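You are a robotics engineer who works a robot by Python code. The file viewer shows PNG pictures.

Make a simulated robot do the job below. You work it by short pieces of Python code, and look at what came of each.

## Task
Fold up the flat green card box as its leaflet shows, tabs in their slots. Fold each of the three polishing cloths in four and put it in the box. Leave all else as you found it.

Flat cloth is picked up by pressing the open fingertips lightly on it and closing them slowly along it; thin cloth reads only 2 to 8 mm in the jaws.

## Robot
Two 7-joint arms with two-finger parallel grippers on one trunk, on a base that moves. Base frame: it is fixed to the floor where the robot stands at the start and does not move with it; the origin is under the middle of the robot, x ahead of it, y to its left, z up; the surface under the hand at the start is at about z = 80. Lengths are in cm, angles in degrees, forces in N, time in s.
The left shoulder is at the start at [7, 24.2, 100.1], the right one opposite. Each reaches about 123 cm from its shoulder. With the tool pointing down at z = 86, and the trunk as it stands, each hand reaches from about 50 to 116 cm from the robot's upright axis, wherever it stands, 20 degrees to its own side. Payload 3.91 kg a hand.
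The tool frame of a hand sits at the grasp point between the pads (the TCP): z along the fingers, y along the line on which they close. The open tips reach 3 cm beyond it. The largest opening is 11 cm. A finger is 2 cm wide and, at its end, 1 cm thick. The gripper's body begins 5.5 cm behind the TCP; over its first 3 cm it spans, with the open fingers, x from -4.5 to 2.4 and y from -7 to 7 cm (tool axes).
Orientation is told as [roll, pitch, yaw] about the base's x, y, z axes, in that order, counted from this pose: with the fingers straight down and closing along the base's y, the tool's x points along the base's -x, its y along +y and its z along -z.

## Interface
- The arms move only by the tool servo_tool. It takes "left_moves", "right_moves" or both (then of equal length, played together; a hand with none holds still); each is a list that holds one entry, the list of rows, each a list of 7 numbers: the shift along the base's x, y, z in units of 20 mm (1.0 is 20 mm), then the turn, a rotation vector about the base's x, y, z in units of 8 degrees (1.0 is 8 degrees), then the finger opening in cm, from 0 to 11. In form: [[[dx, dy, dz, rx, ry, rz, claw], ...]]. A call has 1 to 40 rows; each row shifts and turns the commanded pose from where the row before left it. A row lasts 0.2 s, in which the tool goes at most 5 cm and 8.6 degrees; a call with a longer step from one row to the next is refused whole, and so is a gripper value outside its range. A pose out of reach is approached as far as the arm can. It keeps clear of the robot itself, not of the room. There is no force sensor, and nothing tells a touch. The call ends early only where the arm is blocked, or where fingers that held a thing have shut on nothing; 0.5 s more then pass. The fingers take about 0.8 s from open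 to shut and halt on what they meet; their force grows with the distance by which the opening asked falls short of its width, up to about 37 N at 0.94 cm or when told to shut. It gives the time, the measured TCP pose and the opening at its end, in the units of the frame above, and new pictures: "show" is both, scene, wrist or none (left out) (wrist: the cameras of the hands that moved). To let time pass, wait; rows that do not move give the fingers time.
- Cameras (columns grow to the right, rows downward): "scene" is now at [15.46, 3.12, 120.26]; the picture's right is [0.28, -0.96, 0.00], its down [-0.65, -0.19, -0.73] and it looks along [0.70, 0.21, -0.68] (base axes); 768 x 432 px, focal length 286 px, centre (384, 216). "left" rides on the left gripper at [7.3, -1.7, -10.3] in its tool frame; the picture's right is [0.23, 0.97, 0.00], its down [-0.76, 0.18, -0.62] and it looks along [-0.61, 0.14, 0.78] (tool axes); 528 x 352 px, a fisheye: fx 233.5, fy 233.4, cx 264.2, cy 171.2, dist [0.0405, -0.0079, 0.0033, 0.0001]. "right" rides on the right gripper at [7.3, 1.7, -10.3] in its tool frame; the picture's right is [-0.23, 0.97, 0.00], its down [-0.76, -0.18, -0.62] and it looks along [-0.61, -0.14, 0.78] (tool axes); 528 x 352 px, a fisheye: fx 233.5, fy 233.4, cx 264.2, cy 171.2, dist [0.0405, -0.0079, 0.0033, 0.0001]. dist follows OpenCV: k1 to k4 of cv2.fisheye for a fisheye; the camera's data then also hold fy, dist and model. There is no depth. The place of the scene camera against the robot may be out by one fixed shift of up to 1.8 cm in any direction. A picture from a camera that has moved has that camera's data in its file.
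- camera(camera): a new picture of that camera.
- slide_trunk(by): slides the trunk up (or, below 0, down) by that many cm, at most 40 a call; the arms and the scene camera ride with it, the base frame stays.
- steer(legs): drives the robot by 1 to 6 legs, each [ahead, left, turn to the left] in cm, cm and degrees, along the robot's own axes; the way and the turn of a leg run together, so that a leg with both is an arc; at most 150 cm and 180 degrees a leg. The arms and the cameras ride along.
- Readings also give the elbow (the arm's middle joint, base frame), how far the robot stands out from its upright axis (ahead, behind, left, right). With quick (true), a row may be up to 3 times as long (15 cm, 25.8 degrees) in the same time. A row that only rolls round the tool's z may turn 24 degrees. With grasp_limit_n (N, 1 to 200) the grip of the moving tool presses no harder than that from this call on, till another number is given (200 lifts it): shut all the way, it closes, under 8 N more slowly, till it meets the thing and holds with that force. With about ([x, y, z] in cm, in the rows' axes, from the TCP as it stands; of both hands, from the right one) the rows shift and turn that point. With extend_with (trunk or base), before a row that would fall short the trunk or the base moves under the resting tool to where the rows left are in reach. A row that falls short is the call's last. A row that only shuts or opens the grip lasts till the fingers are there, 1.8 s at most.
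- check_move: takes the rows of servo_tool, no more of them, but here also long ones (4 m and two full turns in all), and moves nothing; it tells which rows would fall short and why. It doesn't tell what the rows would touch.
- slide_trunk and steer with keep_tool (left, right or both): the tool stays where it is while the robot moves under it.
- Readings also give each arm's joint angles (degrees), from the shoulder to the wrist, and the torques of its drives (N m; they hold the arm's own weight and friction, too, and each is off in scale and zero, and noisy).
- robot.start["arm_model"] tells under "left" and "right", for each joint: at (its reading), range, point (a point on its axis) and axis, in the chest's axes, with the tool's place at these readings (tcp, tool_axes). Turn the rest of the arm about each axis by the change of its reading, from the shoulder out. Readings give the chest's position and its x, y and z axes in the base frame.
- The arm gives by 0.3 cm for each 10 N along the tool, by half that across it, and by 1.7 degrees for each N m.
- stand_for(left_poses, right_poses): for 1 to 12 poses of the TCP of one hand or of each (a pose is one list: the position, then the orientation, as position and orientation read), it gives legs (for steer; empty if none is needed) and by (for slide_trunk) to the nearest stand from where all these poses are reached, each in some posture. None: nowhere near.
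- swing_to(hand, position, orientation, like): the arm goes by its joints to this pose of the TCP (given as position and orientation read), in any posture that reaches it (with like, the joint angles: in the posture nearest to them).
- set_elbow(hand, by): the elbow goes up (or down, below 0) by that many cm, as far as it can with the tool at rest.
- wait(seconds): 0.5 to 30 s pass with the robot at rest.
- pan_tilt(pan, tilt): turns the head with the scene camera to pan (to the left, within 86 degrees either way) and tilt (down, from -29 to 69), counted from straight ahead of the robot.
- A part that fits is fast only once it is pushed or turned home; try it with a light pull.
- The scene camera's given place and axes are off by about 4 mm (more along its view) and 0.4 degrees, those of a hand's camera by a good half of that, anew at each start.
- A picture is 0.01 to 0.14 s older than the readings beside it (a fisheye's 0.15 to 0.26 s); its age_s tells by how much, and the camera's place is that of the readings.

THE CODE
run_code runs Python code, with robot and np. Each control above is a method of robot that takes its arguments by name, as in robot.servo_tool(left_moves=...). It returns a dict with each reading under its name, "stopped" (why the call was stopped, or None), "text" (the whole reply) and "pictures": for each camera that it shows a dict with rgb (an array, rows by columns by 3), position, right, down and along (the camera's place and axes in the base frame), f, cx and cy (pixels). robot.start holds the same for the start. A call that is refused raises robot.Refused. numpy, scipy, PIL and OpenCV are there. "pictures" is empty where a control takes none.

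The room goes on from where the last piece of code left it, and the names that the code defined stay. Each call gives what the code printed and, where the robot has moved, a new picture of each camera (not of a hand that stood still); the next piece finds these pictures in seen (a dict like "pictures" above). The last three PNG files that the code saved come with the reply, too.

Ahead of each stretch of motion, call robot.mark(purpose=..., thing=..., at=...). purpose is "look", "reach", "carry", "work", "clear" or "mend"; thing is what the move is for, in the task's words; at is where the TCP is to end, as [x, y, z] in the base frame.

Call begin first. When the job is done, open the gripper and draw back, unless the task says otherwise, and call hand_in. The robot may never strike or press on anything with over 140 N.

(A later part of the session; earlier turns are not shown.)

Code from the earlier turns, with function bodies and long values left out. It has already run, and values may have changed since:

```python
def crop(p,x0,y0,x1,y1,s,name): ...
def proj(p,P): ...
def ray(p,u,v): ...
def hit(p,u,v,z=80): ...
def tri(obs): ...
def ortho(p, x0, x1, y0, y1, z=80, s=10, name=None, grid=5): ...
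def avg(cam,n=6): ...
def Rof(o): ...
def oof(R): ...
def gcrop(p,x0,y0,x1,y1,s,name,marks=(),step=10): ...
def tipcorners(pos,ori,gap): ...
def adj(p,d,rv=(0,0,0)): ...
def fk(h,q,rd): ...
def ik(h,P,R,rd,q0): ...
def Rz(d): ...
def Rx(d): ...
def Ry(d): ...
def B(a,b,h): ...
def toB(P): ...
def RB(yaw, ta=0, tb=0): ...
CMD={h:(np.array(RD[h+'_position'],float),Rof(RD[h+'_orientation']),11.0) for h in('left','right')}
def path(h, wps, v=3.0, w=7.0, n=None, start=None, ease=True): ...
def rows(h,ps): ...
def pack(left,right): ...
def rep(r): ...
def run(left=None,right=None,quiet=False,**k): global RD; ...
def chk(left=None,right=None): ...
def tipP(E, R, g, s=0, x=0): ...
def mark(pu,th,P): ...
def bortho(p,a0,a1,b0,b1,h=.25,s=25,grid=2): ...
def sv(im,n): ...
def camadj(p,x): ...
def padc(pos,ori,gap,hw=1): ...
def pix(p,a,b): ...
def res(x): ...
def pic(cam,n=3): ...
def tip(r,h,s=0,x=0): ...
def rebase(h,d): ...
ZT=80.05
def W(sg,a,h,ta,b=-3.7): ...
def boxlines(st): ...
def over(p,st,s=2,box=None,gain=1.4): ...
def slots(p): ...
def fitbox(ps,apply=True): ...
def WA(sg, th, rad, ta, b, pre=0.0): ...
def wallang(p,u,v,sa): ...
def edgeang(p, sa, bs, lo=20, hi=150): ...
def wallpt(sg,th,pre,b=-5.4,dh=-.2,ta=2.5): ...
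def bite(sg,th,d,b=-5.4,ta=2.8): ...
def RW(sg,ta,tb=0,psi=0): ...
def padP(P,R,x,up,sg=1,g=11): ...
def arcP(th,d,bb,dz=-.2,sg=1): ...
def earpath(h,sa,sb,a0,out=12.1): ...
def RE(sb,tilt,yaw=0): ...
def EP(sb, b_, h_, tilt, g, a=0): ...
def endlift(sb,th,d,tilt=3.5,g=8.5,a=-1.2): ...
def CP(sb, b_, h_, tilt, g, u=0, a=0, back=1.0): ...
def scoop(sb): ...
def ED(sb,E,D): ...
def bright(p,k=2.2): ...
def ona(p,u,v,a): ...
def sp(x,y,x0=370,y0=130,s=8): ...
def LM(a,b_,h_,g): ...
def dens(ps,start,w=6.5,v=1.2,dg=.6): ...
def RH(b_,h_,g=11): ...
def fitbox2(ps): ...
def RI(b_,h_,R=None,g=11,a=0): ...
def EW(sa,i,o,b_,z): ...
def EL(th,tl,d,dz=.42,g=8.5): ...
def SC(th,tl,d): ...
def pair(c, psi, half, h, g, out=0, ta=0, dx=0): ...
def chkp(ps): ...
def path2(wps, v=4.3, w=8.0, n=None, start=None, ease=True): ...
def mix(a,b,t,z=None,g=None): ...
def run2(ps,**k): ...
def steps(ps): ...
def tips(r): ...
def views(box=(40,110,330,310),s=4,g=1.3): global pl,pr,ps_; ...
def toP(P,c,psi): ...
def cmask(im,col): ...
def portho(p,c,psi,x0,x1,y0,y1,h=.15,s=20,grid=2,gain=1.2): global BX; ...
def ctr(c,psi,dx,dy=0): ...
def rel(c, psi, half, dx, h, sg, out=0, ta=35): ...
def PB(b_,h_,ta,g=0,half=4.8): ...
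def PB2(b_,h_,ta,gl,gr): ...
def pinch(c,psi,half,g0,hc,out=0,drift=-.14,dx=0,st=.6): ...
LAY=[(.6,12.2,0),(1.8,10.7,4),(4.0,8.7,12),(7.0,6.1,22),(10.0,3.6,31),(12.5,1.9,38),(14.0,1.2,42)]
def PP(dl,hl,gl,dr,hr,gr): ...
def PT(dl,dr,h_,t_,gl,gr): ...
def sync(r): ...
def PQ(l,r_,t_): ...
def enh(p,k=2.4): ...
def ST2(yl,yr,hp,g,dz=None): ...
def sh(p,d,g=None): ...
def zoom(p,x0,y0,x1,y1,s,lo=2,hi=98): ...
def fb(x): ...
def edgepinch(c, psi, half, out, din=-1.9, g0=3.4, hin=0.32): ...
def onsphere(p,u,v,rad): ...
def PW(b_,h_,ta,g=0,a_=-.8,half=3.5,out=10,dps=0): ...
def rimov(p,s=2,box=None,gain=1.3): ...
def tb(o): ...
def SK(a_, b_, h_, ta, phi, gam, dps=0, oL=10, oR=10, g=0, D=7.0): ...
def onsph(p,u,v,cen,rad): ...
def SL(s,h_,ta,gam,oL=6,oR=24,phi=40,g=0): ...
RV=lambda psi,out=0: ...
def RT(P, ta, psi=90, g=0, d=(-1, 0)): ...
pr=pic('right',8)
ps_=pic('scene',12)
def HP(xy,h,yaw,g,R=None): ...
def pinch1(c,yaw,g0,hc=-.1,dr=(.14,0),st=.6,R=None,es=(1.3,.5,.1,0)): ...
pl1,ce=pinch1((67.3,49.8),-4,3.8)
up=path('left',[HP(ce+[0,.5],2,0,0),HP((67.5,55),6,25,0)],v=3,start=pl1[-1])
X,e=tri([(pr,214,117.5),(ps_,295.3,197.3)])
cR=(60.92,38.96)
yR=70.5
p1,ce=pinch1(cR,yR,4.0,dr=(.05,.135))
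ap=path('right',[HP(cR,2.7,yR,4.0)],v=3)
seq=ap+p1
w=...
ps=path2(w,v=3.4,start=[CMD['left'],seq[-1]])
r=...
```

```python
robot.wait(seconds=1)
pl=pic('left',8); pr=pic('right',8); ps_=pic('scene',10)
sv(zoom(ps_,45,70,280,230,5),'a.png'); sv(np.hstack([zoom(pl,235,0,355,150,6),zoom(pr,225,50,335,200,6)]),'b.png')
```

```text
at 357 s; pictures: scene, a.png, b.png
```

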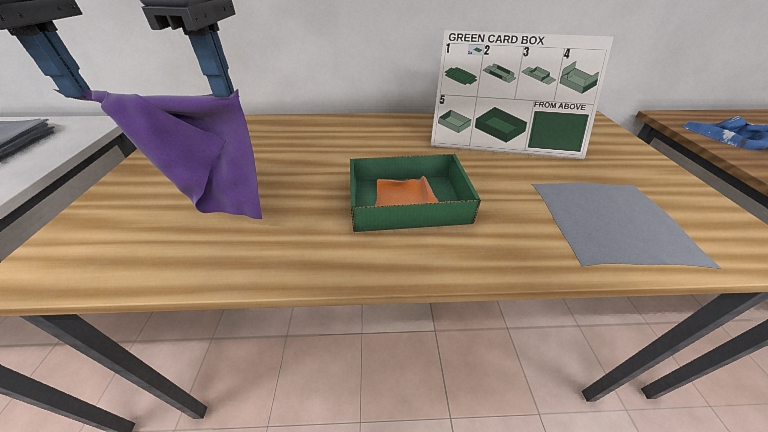

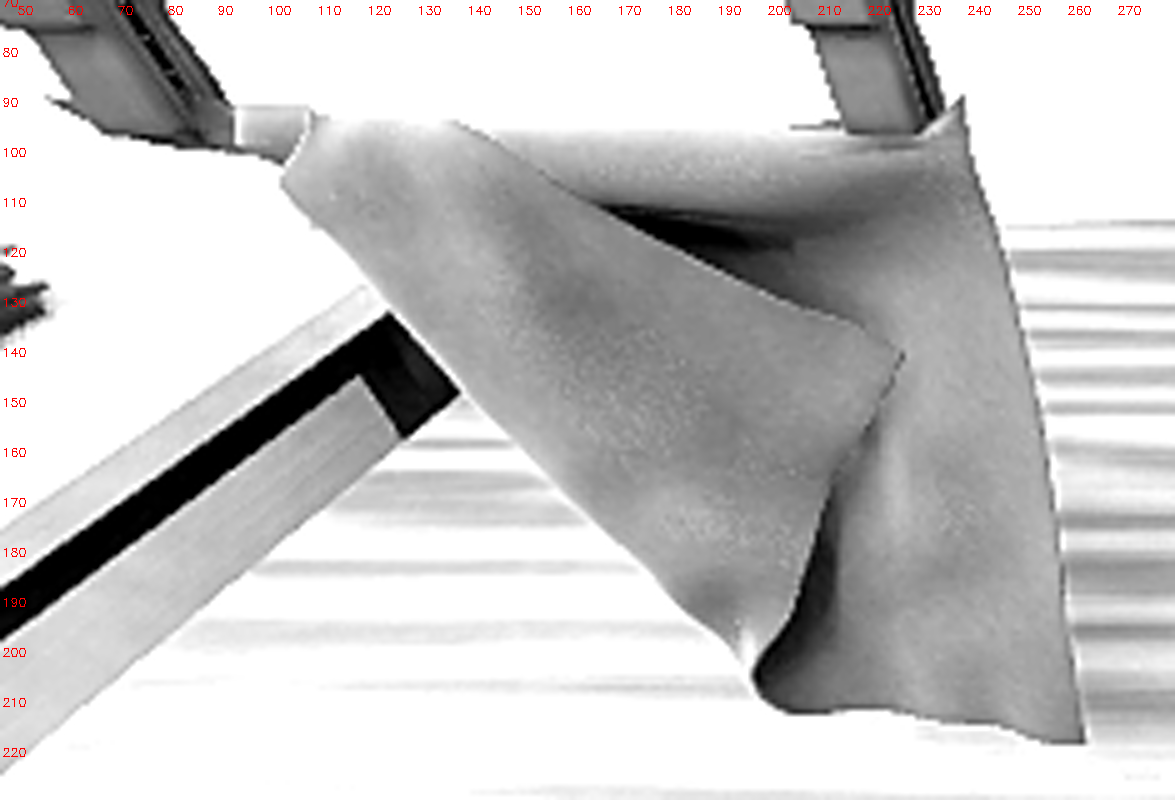

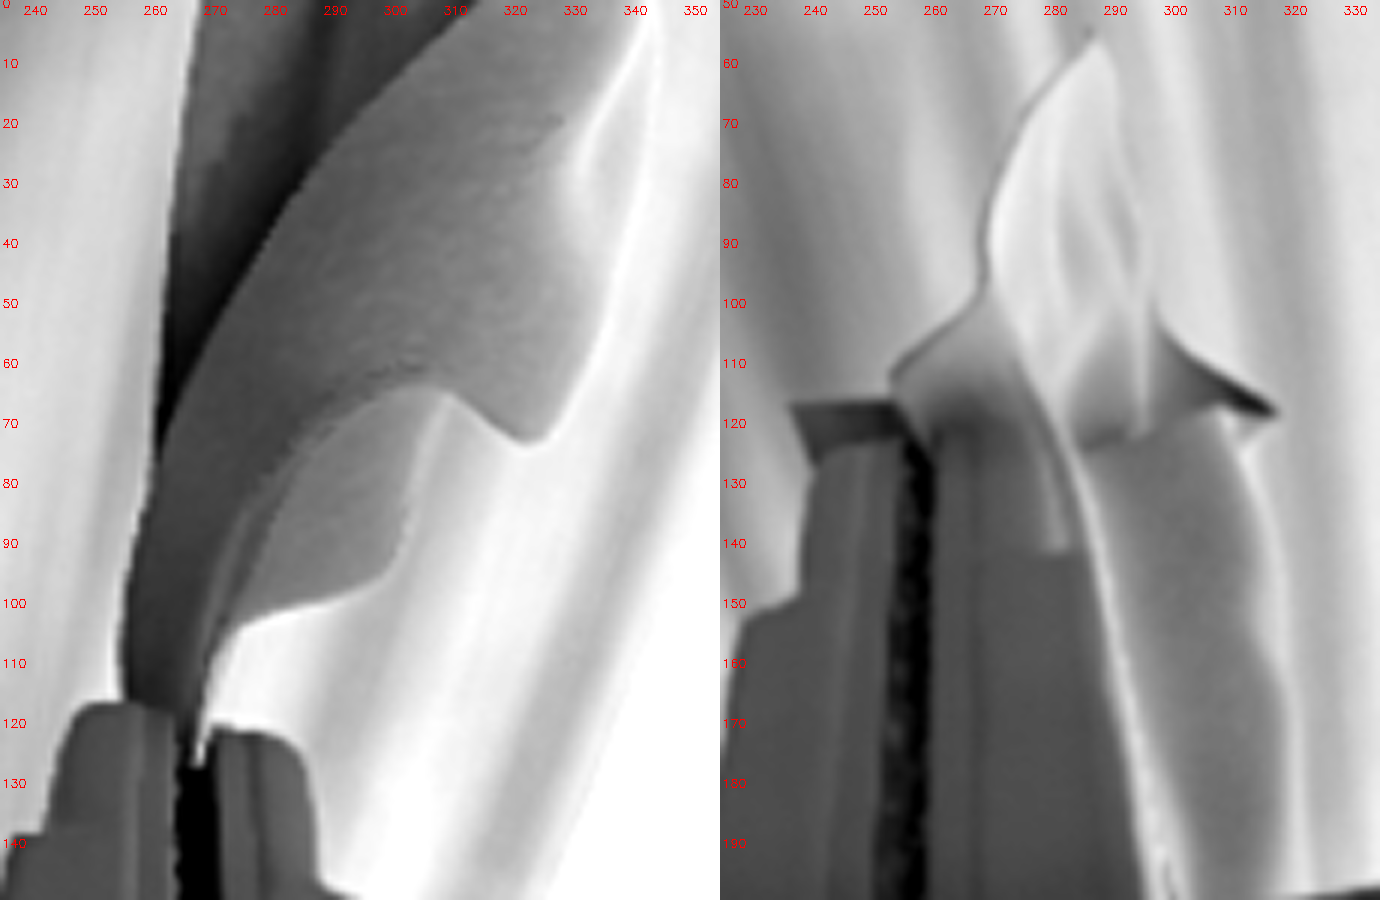

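```python
w=[[HP((53,55.5),27.5,75,0),HP((53,39.3),26,90,0)],[HP((53,54.5),29,0,0),HP((53,39.3),25,90,0)],[HP((53,54.5),29,-80,0),HP((53,39.3),25,90,0)],[HP((53,56.8),27,-135,0),HP((53,39),26.5,90,0)]]
ps=path2(w,v=3.4,w=8.2); print(len(ps)); r_=chkp(ps)
am=robot.start['arm_model']['left']; print(am if not isinstance(am,dict) else {k:(v if k!='joints' else [j['range'] for j in v]) for k,v in am.items()})
```

```text
29
every row is in reach
{'at': [114.39, 79.65, -103.49, 106.25, 96.79, -98.61, 26.63], 'range': [[-66.0, 170.0], [-23.0, 147.0], [-147.0, 147.0], [2.0, 144.0], [-164.0, 164.0], [-115.0, 115.0], [-172.0, 172.0]], 'point': [[6.08, 15.29, 0.18], [6.08, 23.95, 0.2], [8.73, 39.91, 1.48], [18.48, 76.49, 5.16], [34.14, 72.73, 8.21], [64.07, 57.68, 13.68], [64.16, 57.71, 8.18]], 'axis': [[0.0, -1.0, -0.003], [-0.4212, -0.0027, 0.907], [-0.1629, -0.9835, -0.0786], [0.2014, 0.0448, -0.9785], [-0.8817, 0.4435, -0.1612], [-0.4475, -0.8942, -0.0122], [-0.0159, -0.0057, 0.9999]], 'slides': [False, False, False, False, False, False, False], 'tcp': [64.38, 57.79, -5.32], 'tool_axes': [[-0.9999, -0.0006, -0.0159], [-0.0007, 1.0, 0.0057], [0.0159, 0.0057, -0.9999]]}
at 357 s; pictures: scene
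```

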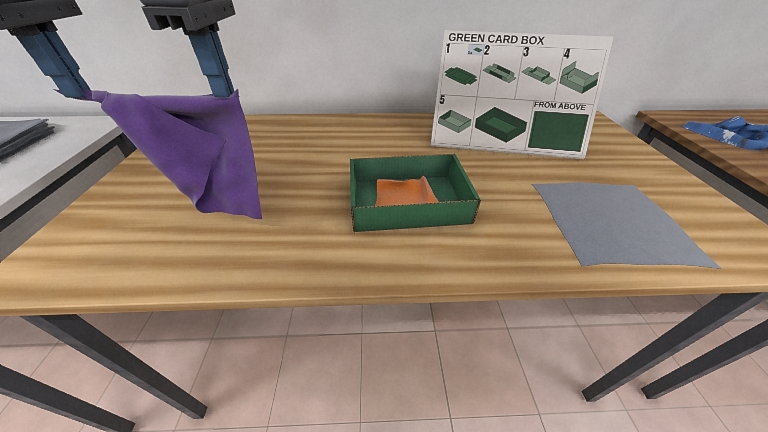

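```python
mark('mend','purple polishing cloth',[53,54.8,ZT+32])
ps=path2([[HP((53,54.8),29,66,0),HP((53,39.3),25.5,90,0)]],v=1.6,w=8.2)
ps+=[[HP((53,54.8),29,y_,0),ps[-1][1]] for y_ in np.linspace(66,-120,10)[1:]]
ps.append(ps[-1]); r_=chkp(ps)
r=run2(ps); robot.wait(seconds=.7)
views((60,40,360,280),4)
```

```text
every row is in reach
left at [ 53.07  54.86 112.14] box [-4.86 44.23 32.09] ori [0.4, -0.3, -119.9] gap 0.25 err [0.07 0.06 0.09] [-0.5 -0.2  0.1] 
   tq [25.88, -22.95, 13.74, -5.23, -0.46, -0.24, -0.42] q [126.6, 68.9, -94.2, 117.8, 116.2, -109.3, -66.9]
right at [ 53.09  39.35 108.7 ] box [-6.49 28.8  28.65] ori [-0.2, 0.0, 89.9] gap 0.23 err [0.09 0.05 0.15] [-0.  -0.2 -0.1] 
   tq [32.16, 12.12, 15.87, -11.11, -0.22, 0.76, 0.15] q [137.2, 4.5, -108.2, 98.5, 136.0, -74.3, -10.2]
t 360.4 stopped None
at 362 s; pictures: scene, right, left, a.png, b.png
```

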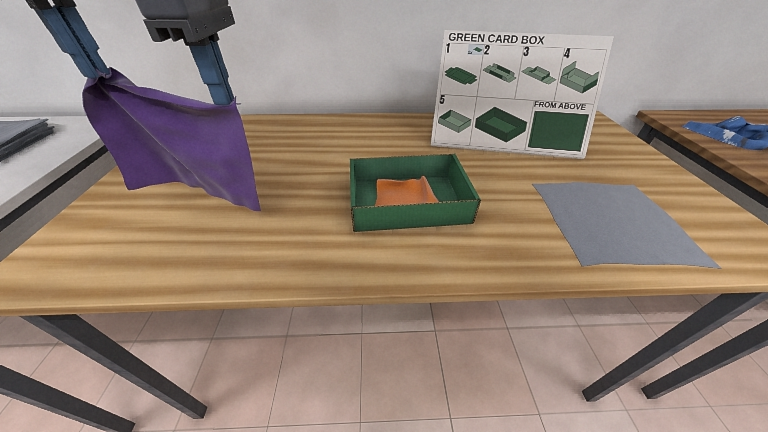

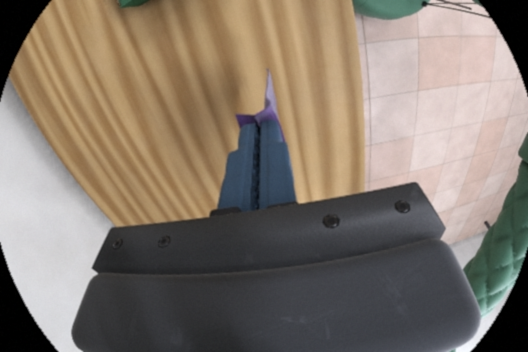

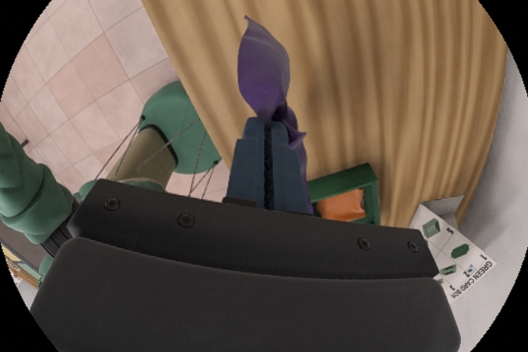

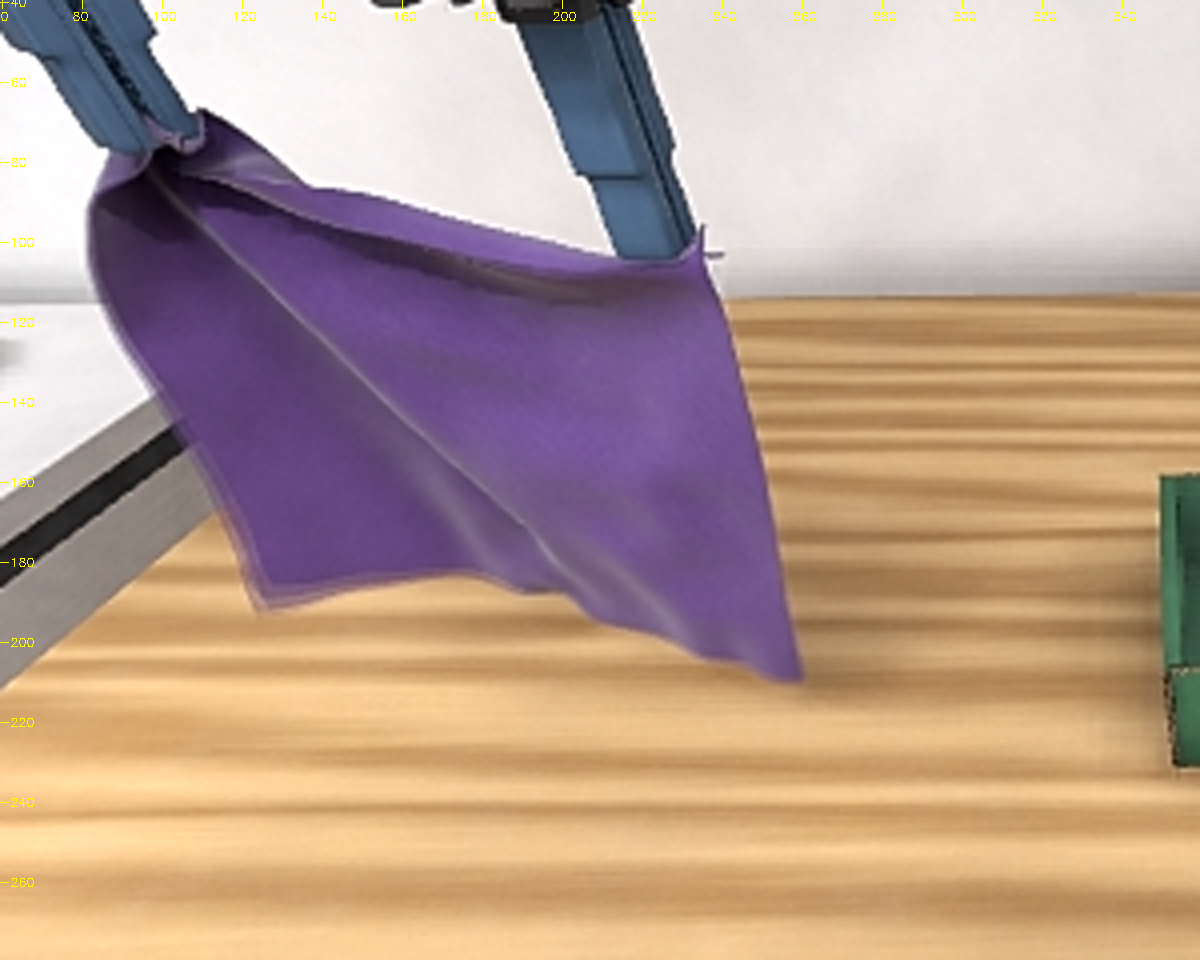

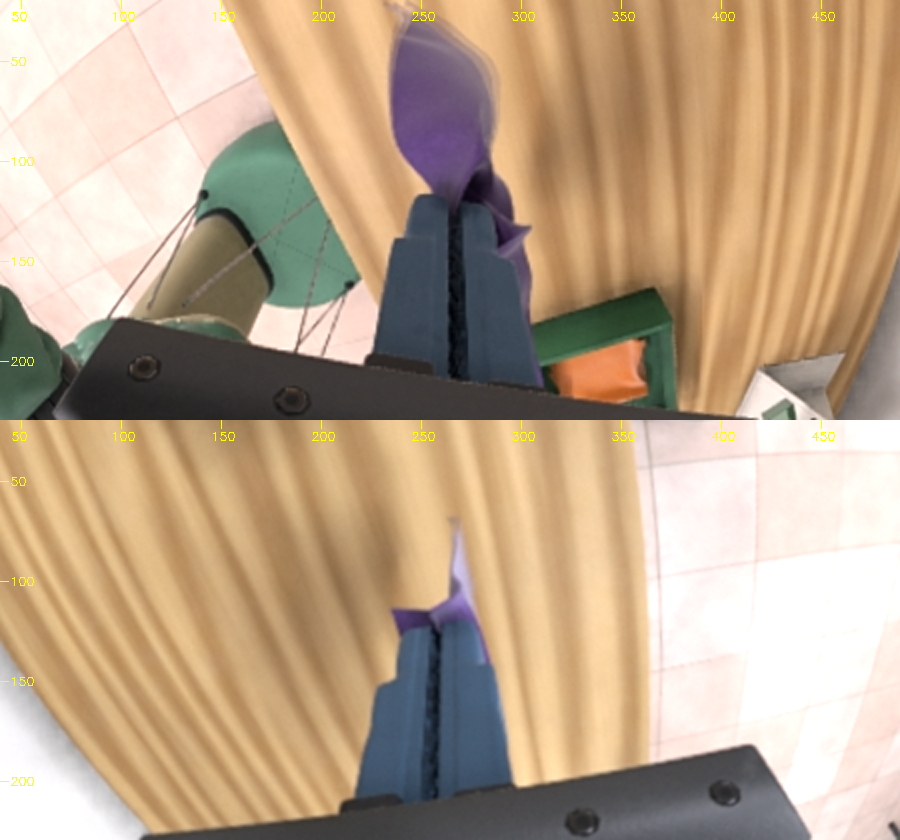

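```python
def FL(x,h,g=0,yl=-105,d=17.0): return [HP((x,39.3+d),h,yl,g),HP((x,39.3),h,90,g)]
w=[FL(53.5,23.2,0,-112,16.6),FL(56.5,19.3),FL(60.5,15.3),FL(65.5,10.5),FL(70.5,5.8),FL(74.5,2.7),FL(77,1.4)]
ps=path2(w,v=3.4)
rl=[FL(77.15,1.5,1.5),FL(77.4,1.8,2.4),FL(77.6,3.5,3)]
up=path2([[HP((74,58.5),9,-95,4.4),HP((74,38.5),9,90,4.4)]],start=rl[-1],v=3)
seq=ps+rl+up; seq.append(seq[-1]); print(len(seq)); r_=chkp(seq)
mark('mend','purple polishing cloth',ps[-1][1][0])
r=run2(seq); print(r['right_elbow'],r['left_elbow'])
views((140,120,360,250),5)
sv(np.hstack([portho(q,(68,50),0,-16,16,-16,16,h=.2,s=18) for q in (pl,pr,ps_)]),'c.png')
```

```text
21
every row is in reach
left at [74.03 58.45 92.16] box [16.37 45.57 12.11] ori [0.1, -0.3, -94.9] gap 4.45 err [ 0.03 -0.05  0.11] [-0.3 -0.1  0.1] 
   tq [38.33, -13.23, 18.0, -0.98, -0.43, -0.31, -0.4] q [111.4, 60.3, -105.2, 99.1, 100.5, -91.2, -57.4]
right at [74.08 38.52 92.21] box [14.3  25.75 12.16] ori [-0.1, 0.1, 89.9] gap 4.42 err [0.08 0.02 0.16] [-0.1 -0.1 -0.1] 
   tq [44.79, 10.18, 17.32, -8.41, -0.33, 0.81, 0.06] q [120.8, -0.5, -119.1, 79.6, 127.1, -70.8, -24.2]
t 368.9 stopped None
[50.3, -4.4, 126.1] [31.1, 85.6, 110.0]
at 369 s; pictures: scene, right, left, a.png, b.png, c.png
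```

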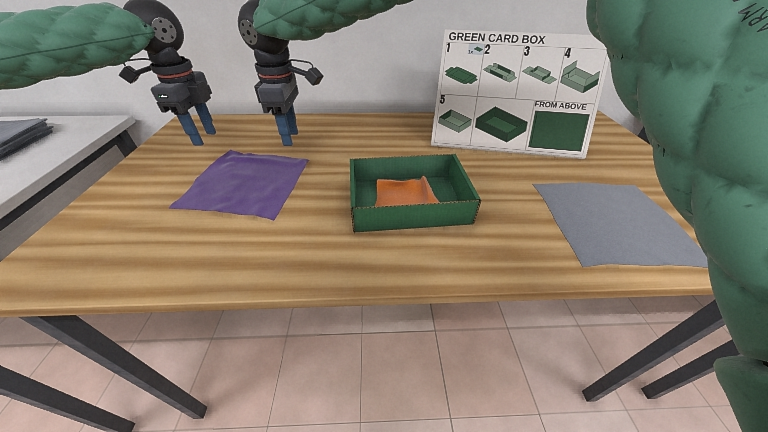

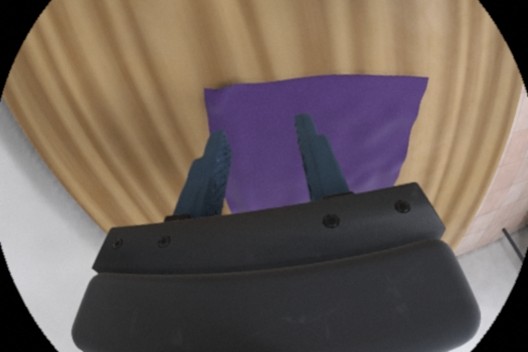

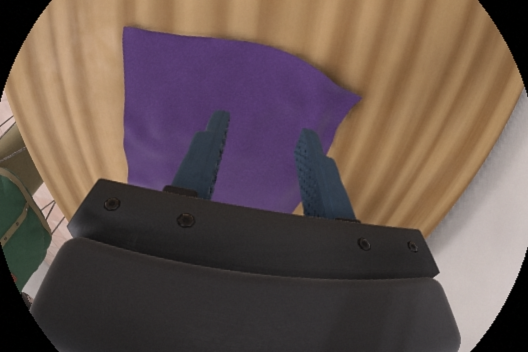

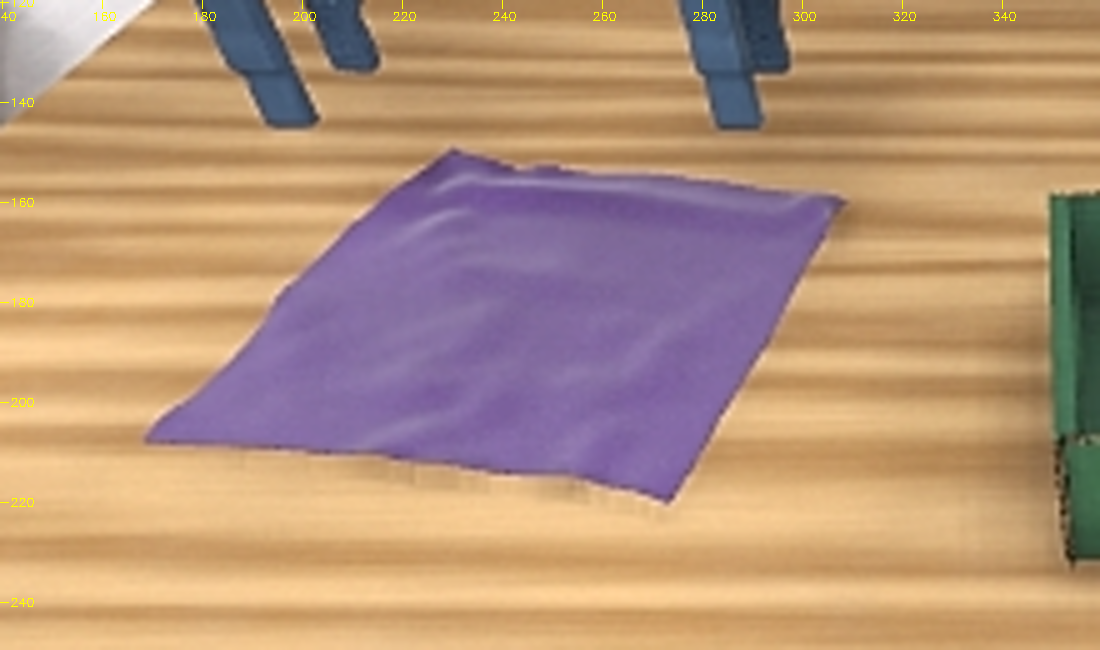

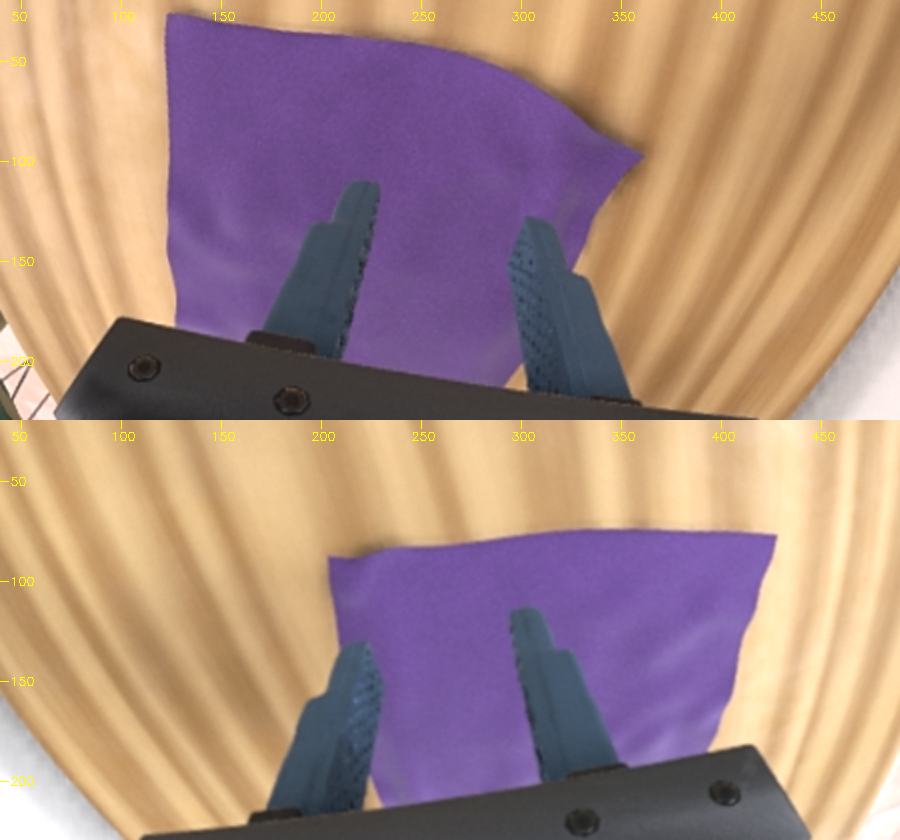

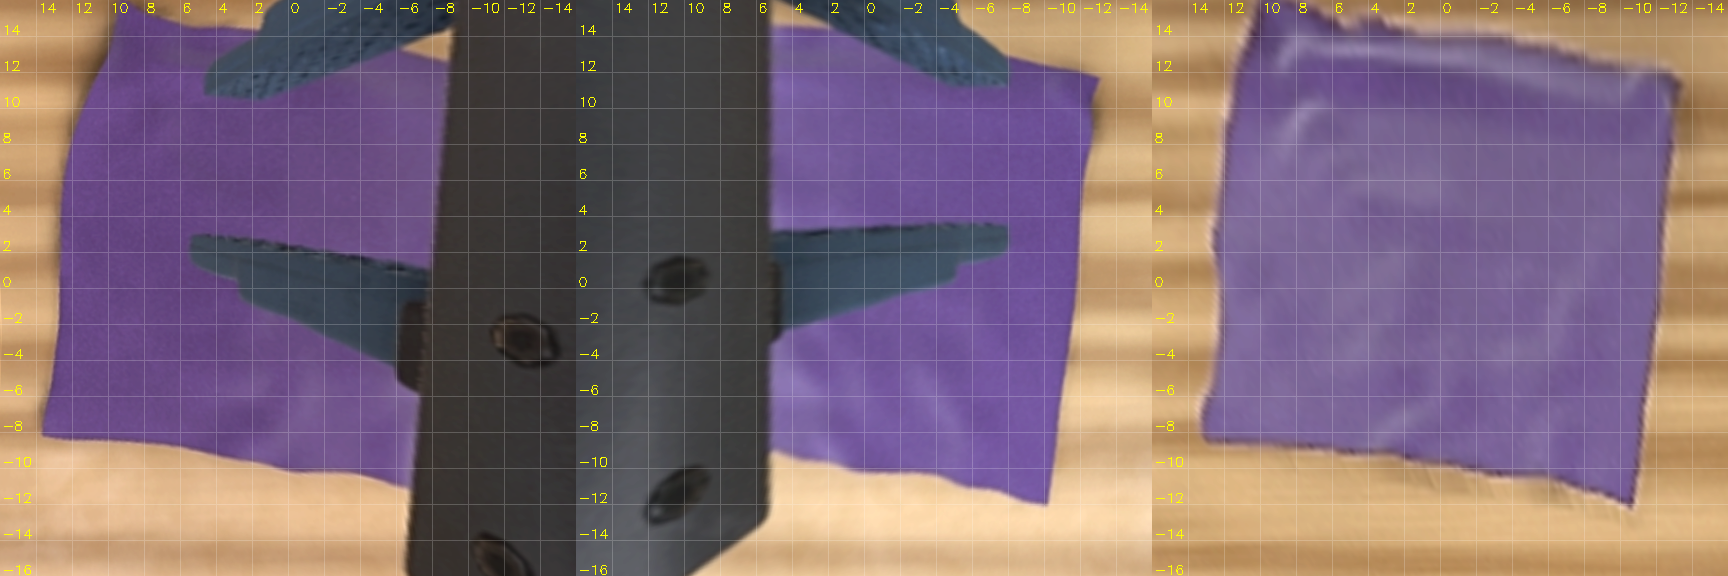

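```python
Cn={'NL':[(pl,123,26.5),(ps_,167.8,207.7)],'NR':[(pr,428,77.5),(ps_,273.5,220.3)],'FR':[(pr,204,87.7),(ps_,309.3,159.8)],'FL':[(pl,362,97.5),(ps_,230,149)]}
Q={}
for k,o in Cn.items():
    X,e=tri(o); Q[k]=X; print(k,np.round(X-[0,0,ZT],2),np.round(np.abs(e).max(),1),np.round(hit(*o[0],ZT+.15)[:2],2))
for a,b in(('NL','FL'),('NR','FR'),('NL','NR'),('FL','FR')): print(a,b,np.round(np.linalg.norm(Q[a]-Q[b]),2))
c5=(69.8,50.6); p5=-9.2
sv(np.hstack([portho(pl,c5,p5,-14,14,4,15,h=.15,s=30,grid=1),portho(pr,c5,p5,-14,14,-15,-4,h=.15,s=30,grid=1)]),'c.png')
```

```text
NL [5.975e+01 6.354e+01 3.000e-02] 0.8 [59.74 63.63]
NR [55.97 39.63  0.09] 2.2 [55.91 39.87]
FR [7.970e+01 3.675e+01 4.000e-02] 1.6 [79.63 36.91]
FL [83.94 59.35  0.69] 0.5 [84.15 59.23]
NL FL 24.56
NR FR 23.91
NL NR 24.21
FL FR 23.0
at 369 s; pictures: c.png
```

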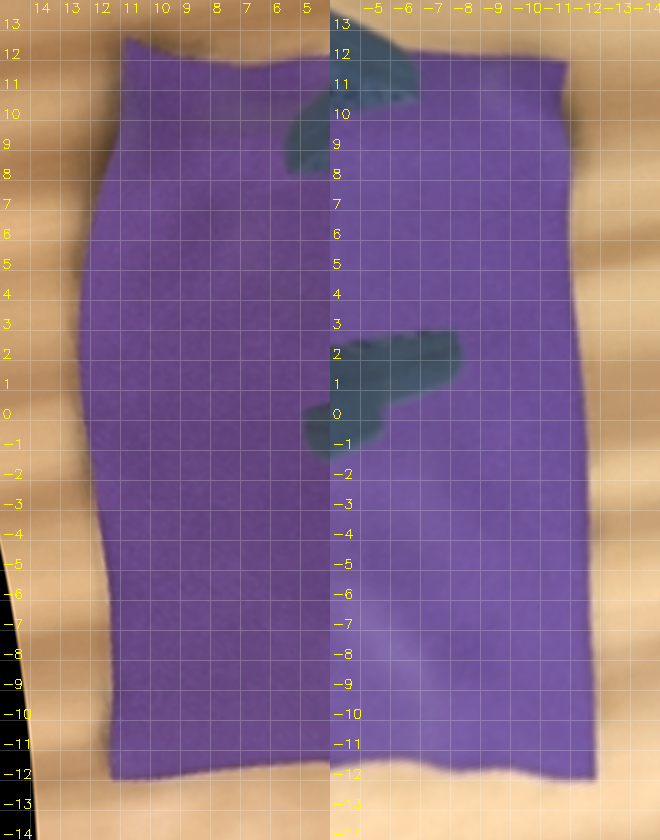

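```python
c6=ctr(c5,p5,.35,.05); p6=-9.7; hf=10.4
pp,d0=pinch(c6,p6,hf,4.6,-.1,drift=.14)
seq=path2([pp[0]],v=3.2)+pp[1:]
c7=(73,49); p7=0
UP=[pair(c6,p6,hf,2.5,0,0,0,d0+.2),pair(ctr(c6,p6,d0+1,-.8),-5,hf,8.5,0),pair(c7,p7,hf,13.3,0)]
up=path2(UP,start=pp[-1],v=3.2)
lay=path2([pair(c7,p7,hf,h,0,0,ta*35/42,-dx) for dx,h,ta in LAY],start=up[-1],v=2.6)
rl=rel(c7,p7,hf,-14,1.2,-1,0,35)
r_=chkp(seq+up); 
mark('reach','purple polishing cloth',pp[4][0][0])
r=run2(seq); tips(r)
if min(r['left_finger_gap'],r['right_finger_gap'])>.1 and not r['stopped']:
    mark('work','purple polishing cloth',up[-1][0][0])
    r=run2(up+[up[-1]]); tips(r); r_=chkp(lay+rl)
views((140,90,360,230),5)
```

```text
every row is in reach
left at [73.22 60.62 83.16] box [15.79 47.81  3.11] ori [-0.1, -0.3, -99.8] gap 0.3 err [ 0.07 -0.01  0.21] [-0.3  0.1 -0.1] 
   tq [34.23, -12.53, 17.34, 0.15, -0.44, -0.03, -0.4] q [105.6, 62.8, -106.9, 100.6, 96.2, -85.5, -63.3]
right at [69.71 40.19 83.21] box [10.13 27.87  3.16] ori [-0.1, 0.1, 80.1] gap 0.28 err [0.07 0.06 0.26] [-0.1 -0.1 -0.2] 
   tq [42.71, 11.04, 16.82, -7.21, -0.56, 0.84, -0.06] q [119.0, -3.2, -123.2, 85.6, 125.4, -62.1, -9.0]
t 373.0 stopped None
left [[73.36, 60.58, 0.11], [73.06, 60.63, 0.11]]
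right [[69.58, 40.21, 0.16], [69.85, 40.16, 0.16]]
left at [73.1  59.48 96.46] box [15.55 46.69 16.41] ori [0.1, -0.3, -89.9] gap 0.28 err [0.1  0.08 0.11] [-0.3 -0.1  0.1] 
   tq [37.26, -16.49, 18.8, -1.36, -0.44, -0.36, -0.26] q [114.1, 61.0, -104.1, 98.9, 102.0, -94.7, -53.0]
right at [73.14 38.69 96.41] box [13.38 26.02 16.36] ori [0.1, 0.0, 89.7] gap 0.28 err [0.14 0.09 0.06] [ 0.   0.1 -0.3] 
   tq [44.9, 9.94, 18.1, -9.48, -0.35, 0.79, 0.13] q [123.2, 0.0, -117.5, 79.5, 129.0, -73.3, -24.2]
t 374.8 stopped None
left [[73.25, 59.46, 13.41], [72.97, 59.46, 13.41]]
right [[72.99, 38.69, 13.36], [73.27, 38.69, 13.36]]
every row is in reach
at 376 s; pictures: scene, right, left, a.png, b.png
```

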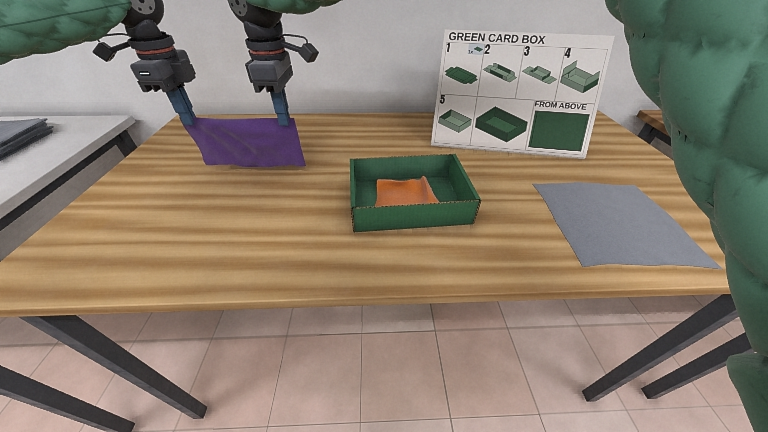

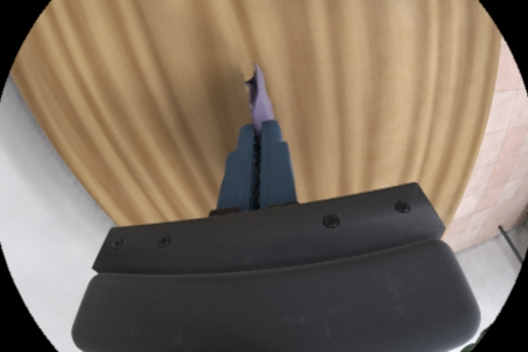

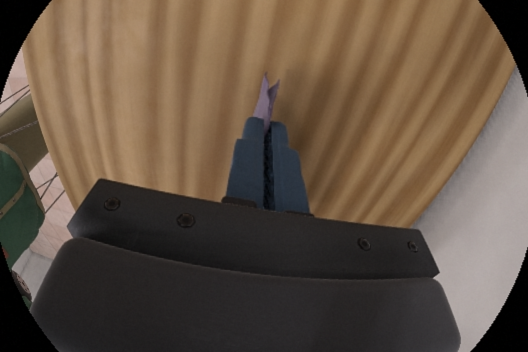

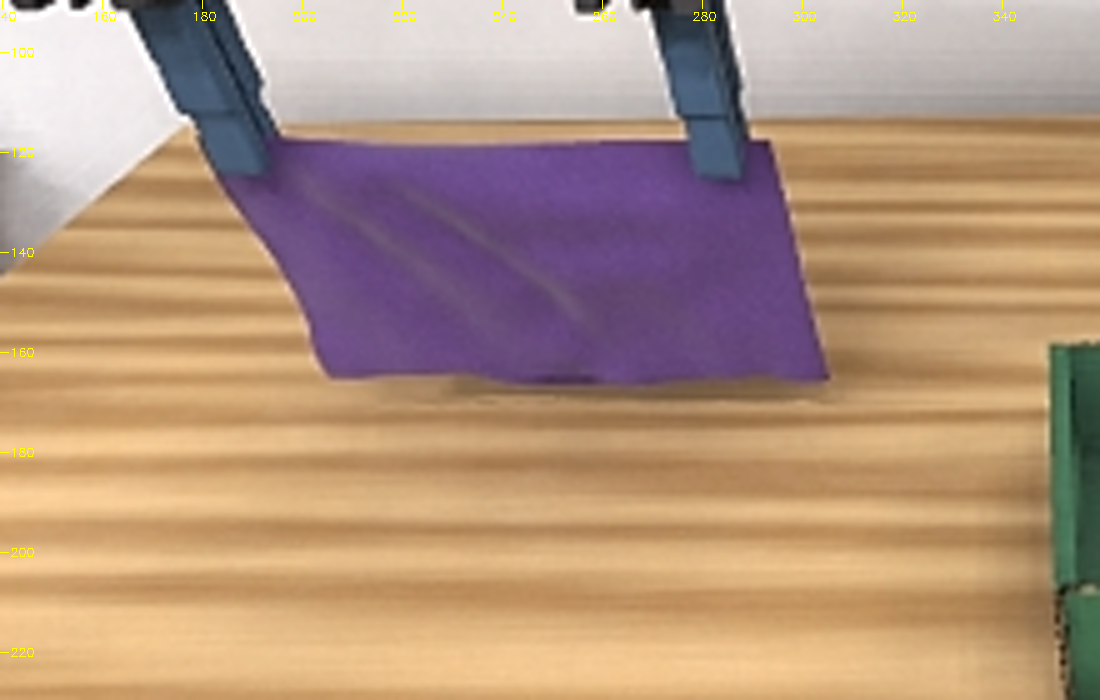

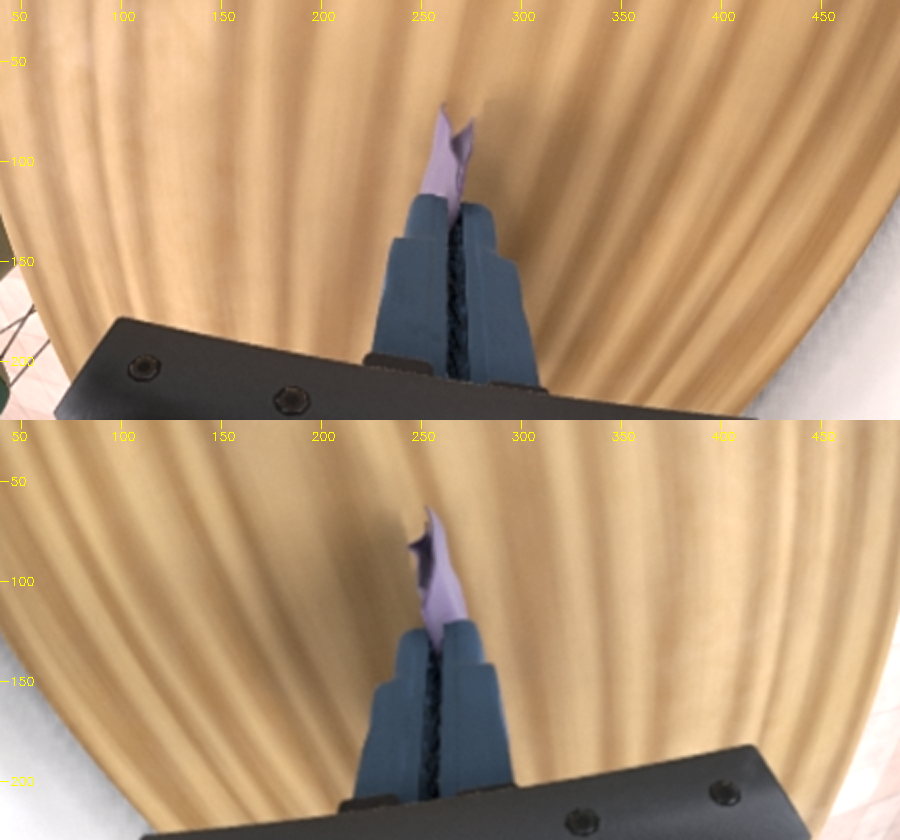

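```python
cm=(64,49)
tr=path2([pair((59,49),22,9.5,8,4,0,15),pair((62.5,49),55,7.5,8.5,5.5,1,4),pair(cm,90,4.9,7,6.4,2)],start=rl[-1],v=3.4)
seq=lay+rl+tr; seq.append(seq[-1]); print(len(seq)); r_=chkp(seq)
mark('work','purple polishing cloth',lay[-1][0][0]); r=run2(lay+rl,quiet=True)
if not r['stopped']:
    mark('reach','purple polishing cloth',tr[-1][0][0]); r=run2(tr+[tr[-1]]); print(r['right_elbow'],r['left_elbow'])
views((140,120,360,250),5)
sv(np.hstack([portho(q,cm,0,-9,9,-15,15,h=.35,s=20) for q in (pl,pr,ps_)]),'c.png')
```

```text
29
every row is in reach
left at [59.08 49.   90.13] box [ 0.5  37.76 10.08] ori [0.0, -2.0, 0.0] gap 6.5 err [0.08 0.   0.08] [0. 0. 0.] 
   tq [31.03, -13.43, 16.52, -1.43, -0.52, -0.18, -0.35] q [112.0, 65.6, -103.5, 123.4, 98.8, -89.5, 56.6]
right at [69.1  48.99 90.15] box [10.46 36.69 10.1 ] ori [-0.1, -2.1, -179.9] gap 6.35 err [ 0.1  -0.01  0.1 ] [0.1 0.1 0.1] 
   tq [45.84, 8.86, 19.73, -5.37, -0.21, 0.69, 0.17] q [109.3, -6.0, -103.9, 74.5, 114.7, -80.6, -104.1]
t 382.4 stopped None
[53.7, 1.1, 116.7] [26.9, 88.2, 108.7]
at 382 s; pictures: scene, right, left, a.png, b.png, c.png
```

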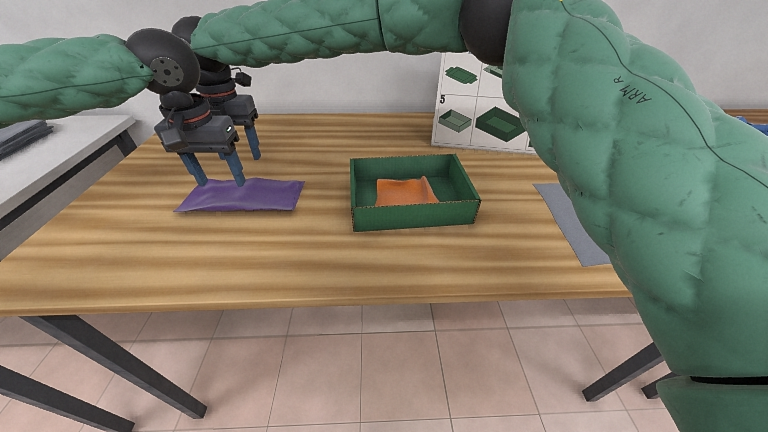

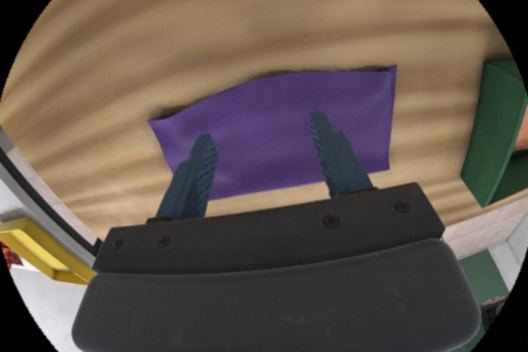

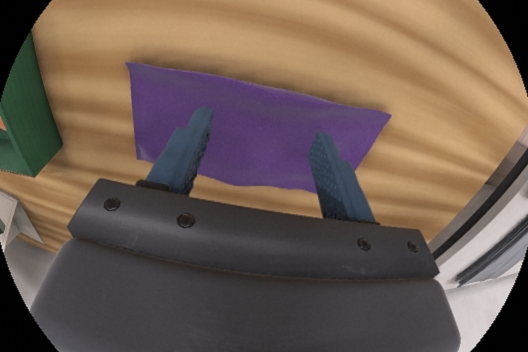

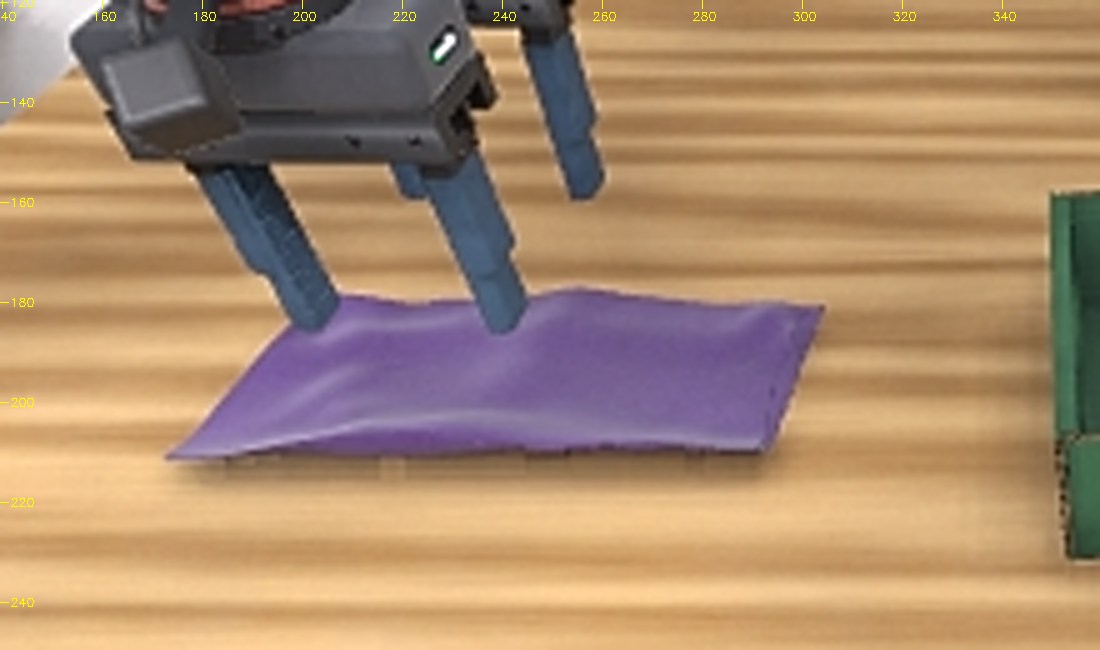

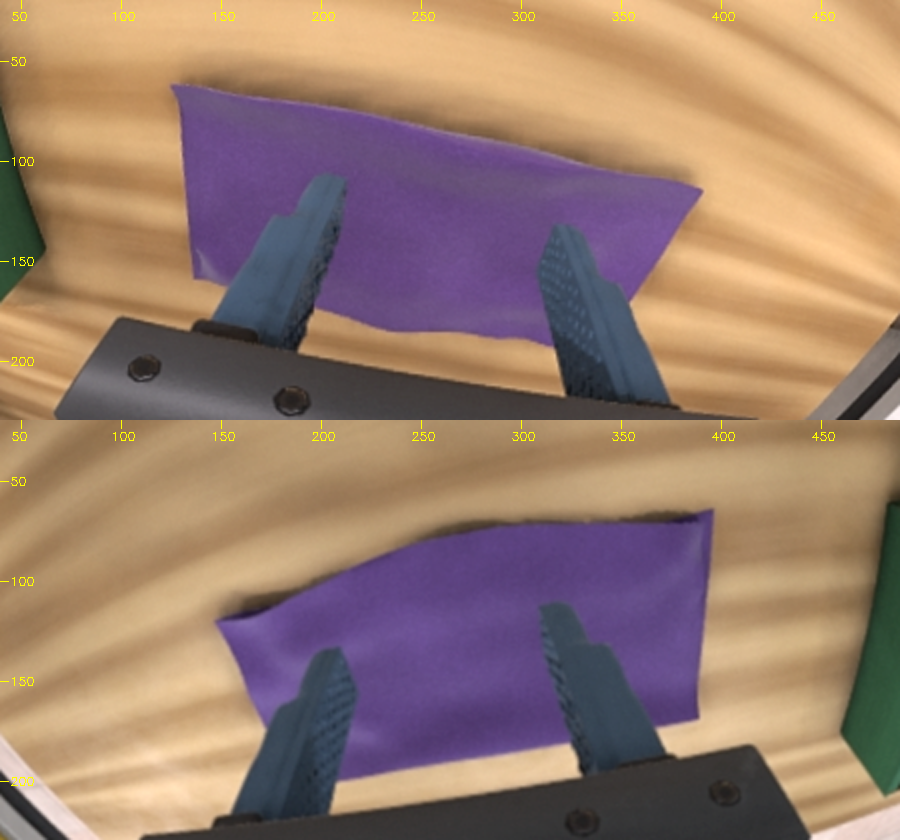

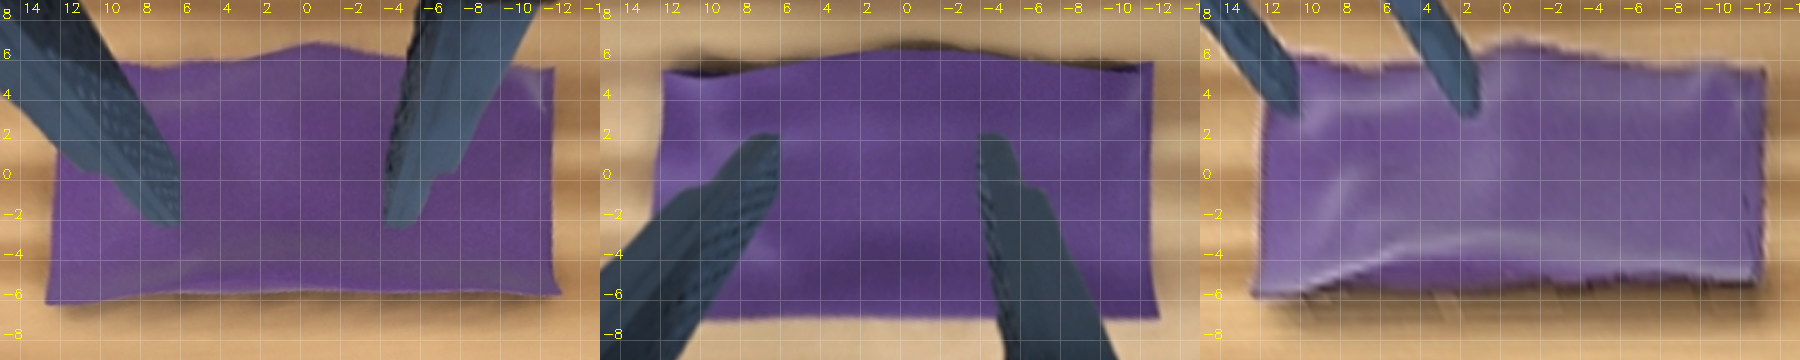

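```python
pl=pic('left',6); pr=pic('right',6); ps_=pic('scene',8)
Cn={'NR':[(pl,125,61.5),(pr,389.5,168.5),(ps_,293,209.5)],'NL':[(pl,391,115),(ps_,171.7,211.3)],'FR':[(pl,136,158.5),(pr,396,64.5),(ps_,305,180.7)],'FL':[(pr,147.5,119.5),(ps_,203,178)]}
for k,o in Cn.items():
    X,e=tri(o); print(k,np.round(X-[*cm,ZT],2),np.round(np.abs(e).max(),1))
for h_ in(.3,.8): print(h_,np.round(hit(pr,147.5,119.5,ZT+h_)[:2]-cm,2))
X,e=tri([(pl,236,185),(pr,290,70.5)]); print(np.round(X-[*cm,ZT],2),e)
sv(np.hstack([gcrop(bright(pr,1.6),135,50,275,150,6,None),gcrop(bright(pr,1.6),275,50,415,150,6,None)]),'a.png')
```

```text
NR [ -5.97 -12.9    0.97] 2.1
NL [-6.33 12.22  0.81] 1.2
FR [ 5.870e+00 -1.303e+01 -1.000e-02] 1.8
FL [ 5.74 11.25  0.9 ] 1.0
0.3 [ 5.48 11.81]
0.8 [ 5.67 11.46]
[ 6.65 -1.71  0.61] [array([-9.5, -1. ]), array([-12.6,   3.3])]
at 382 s; pictures: a.png
```

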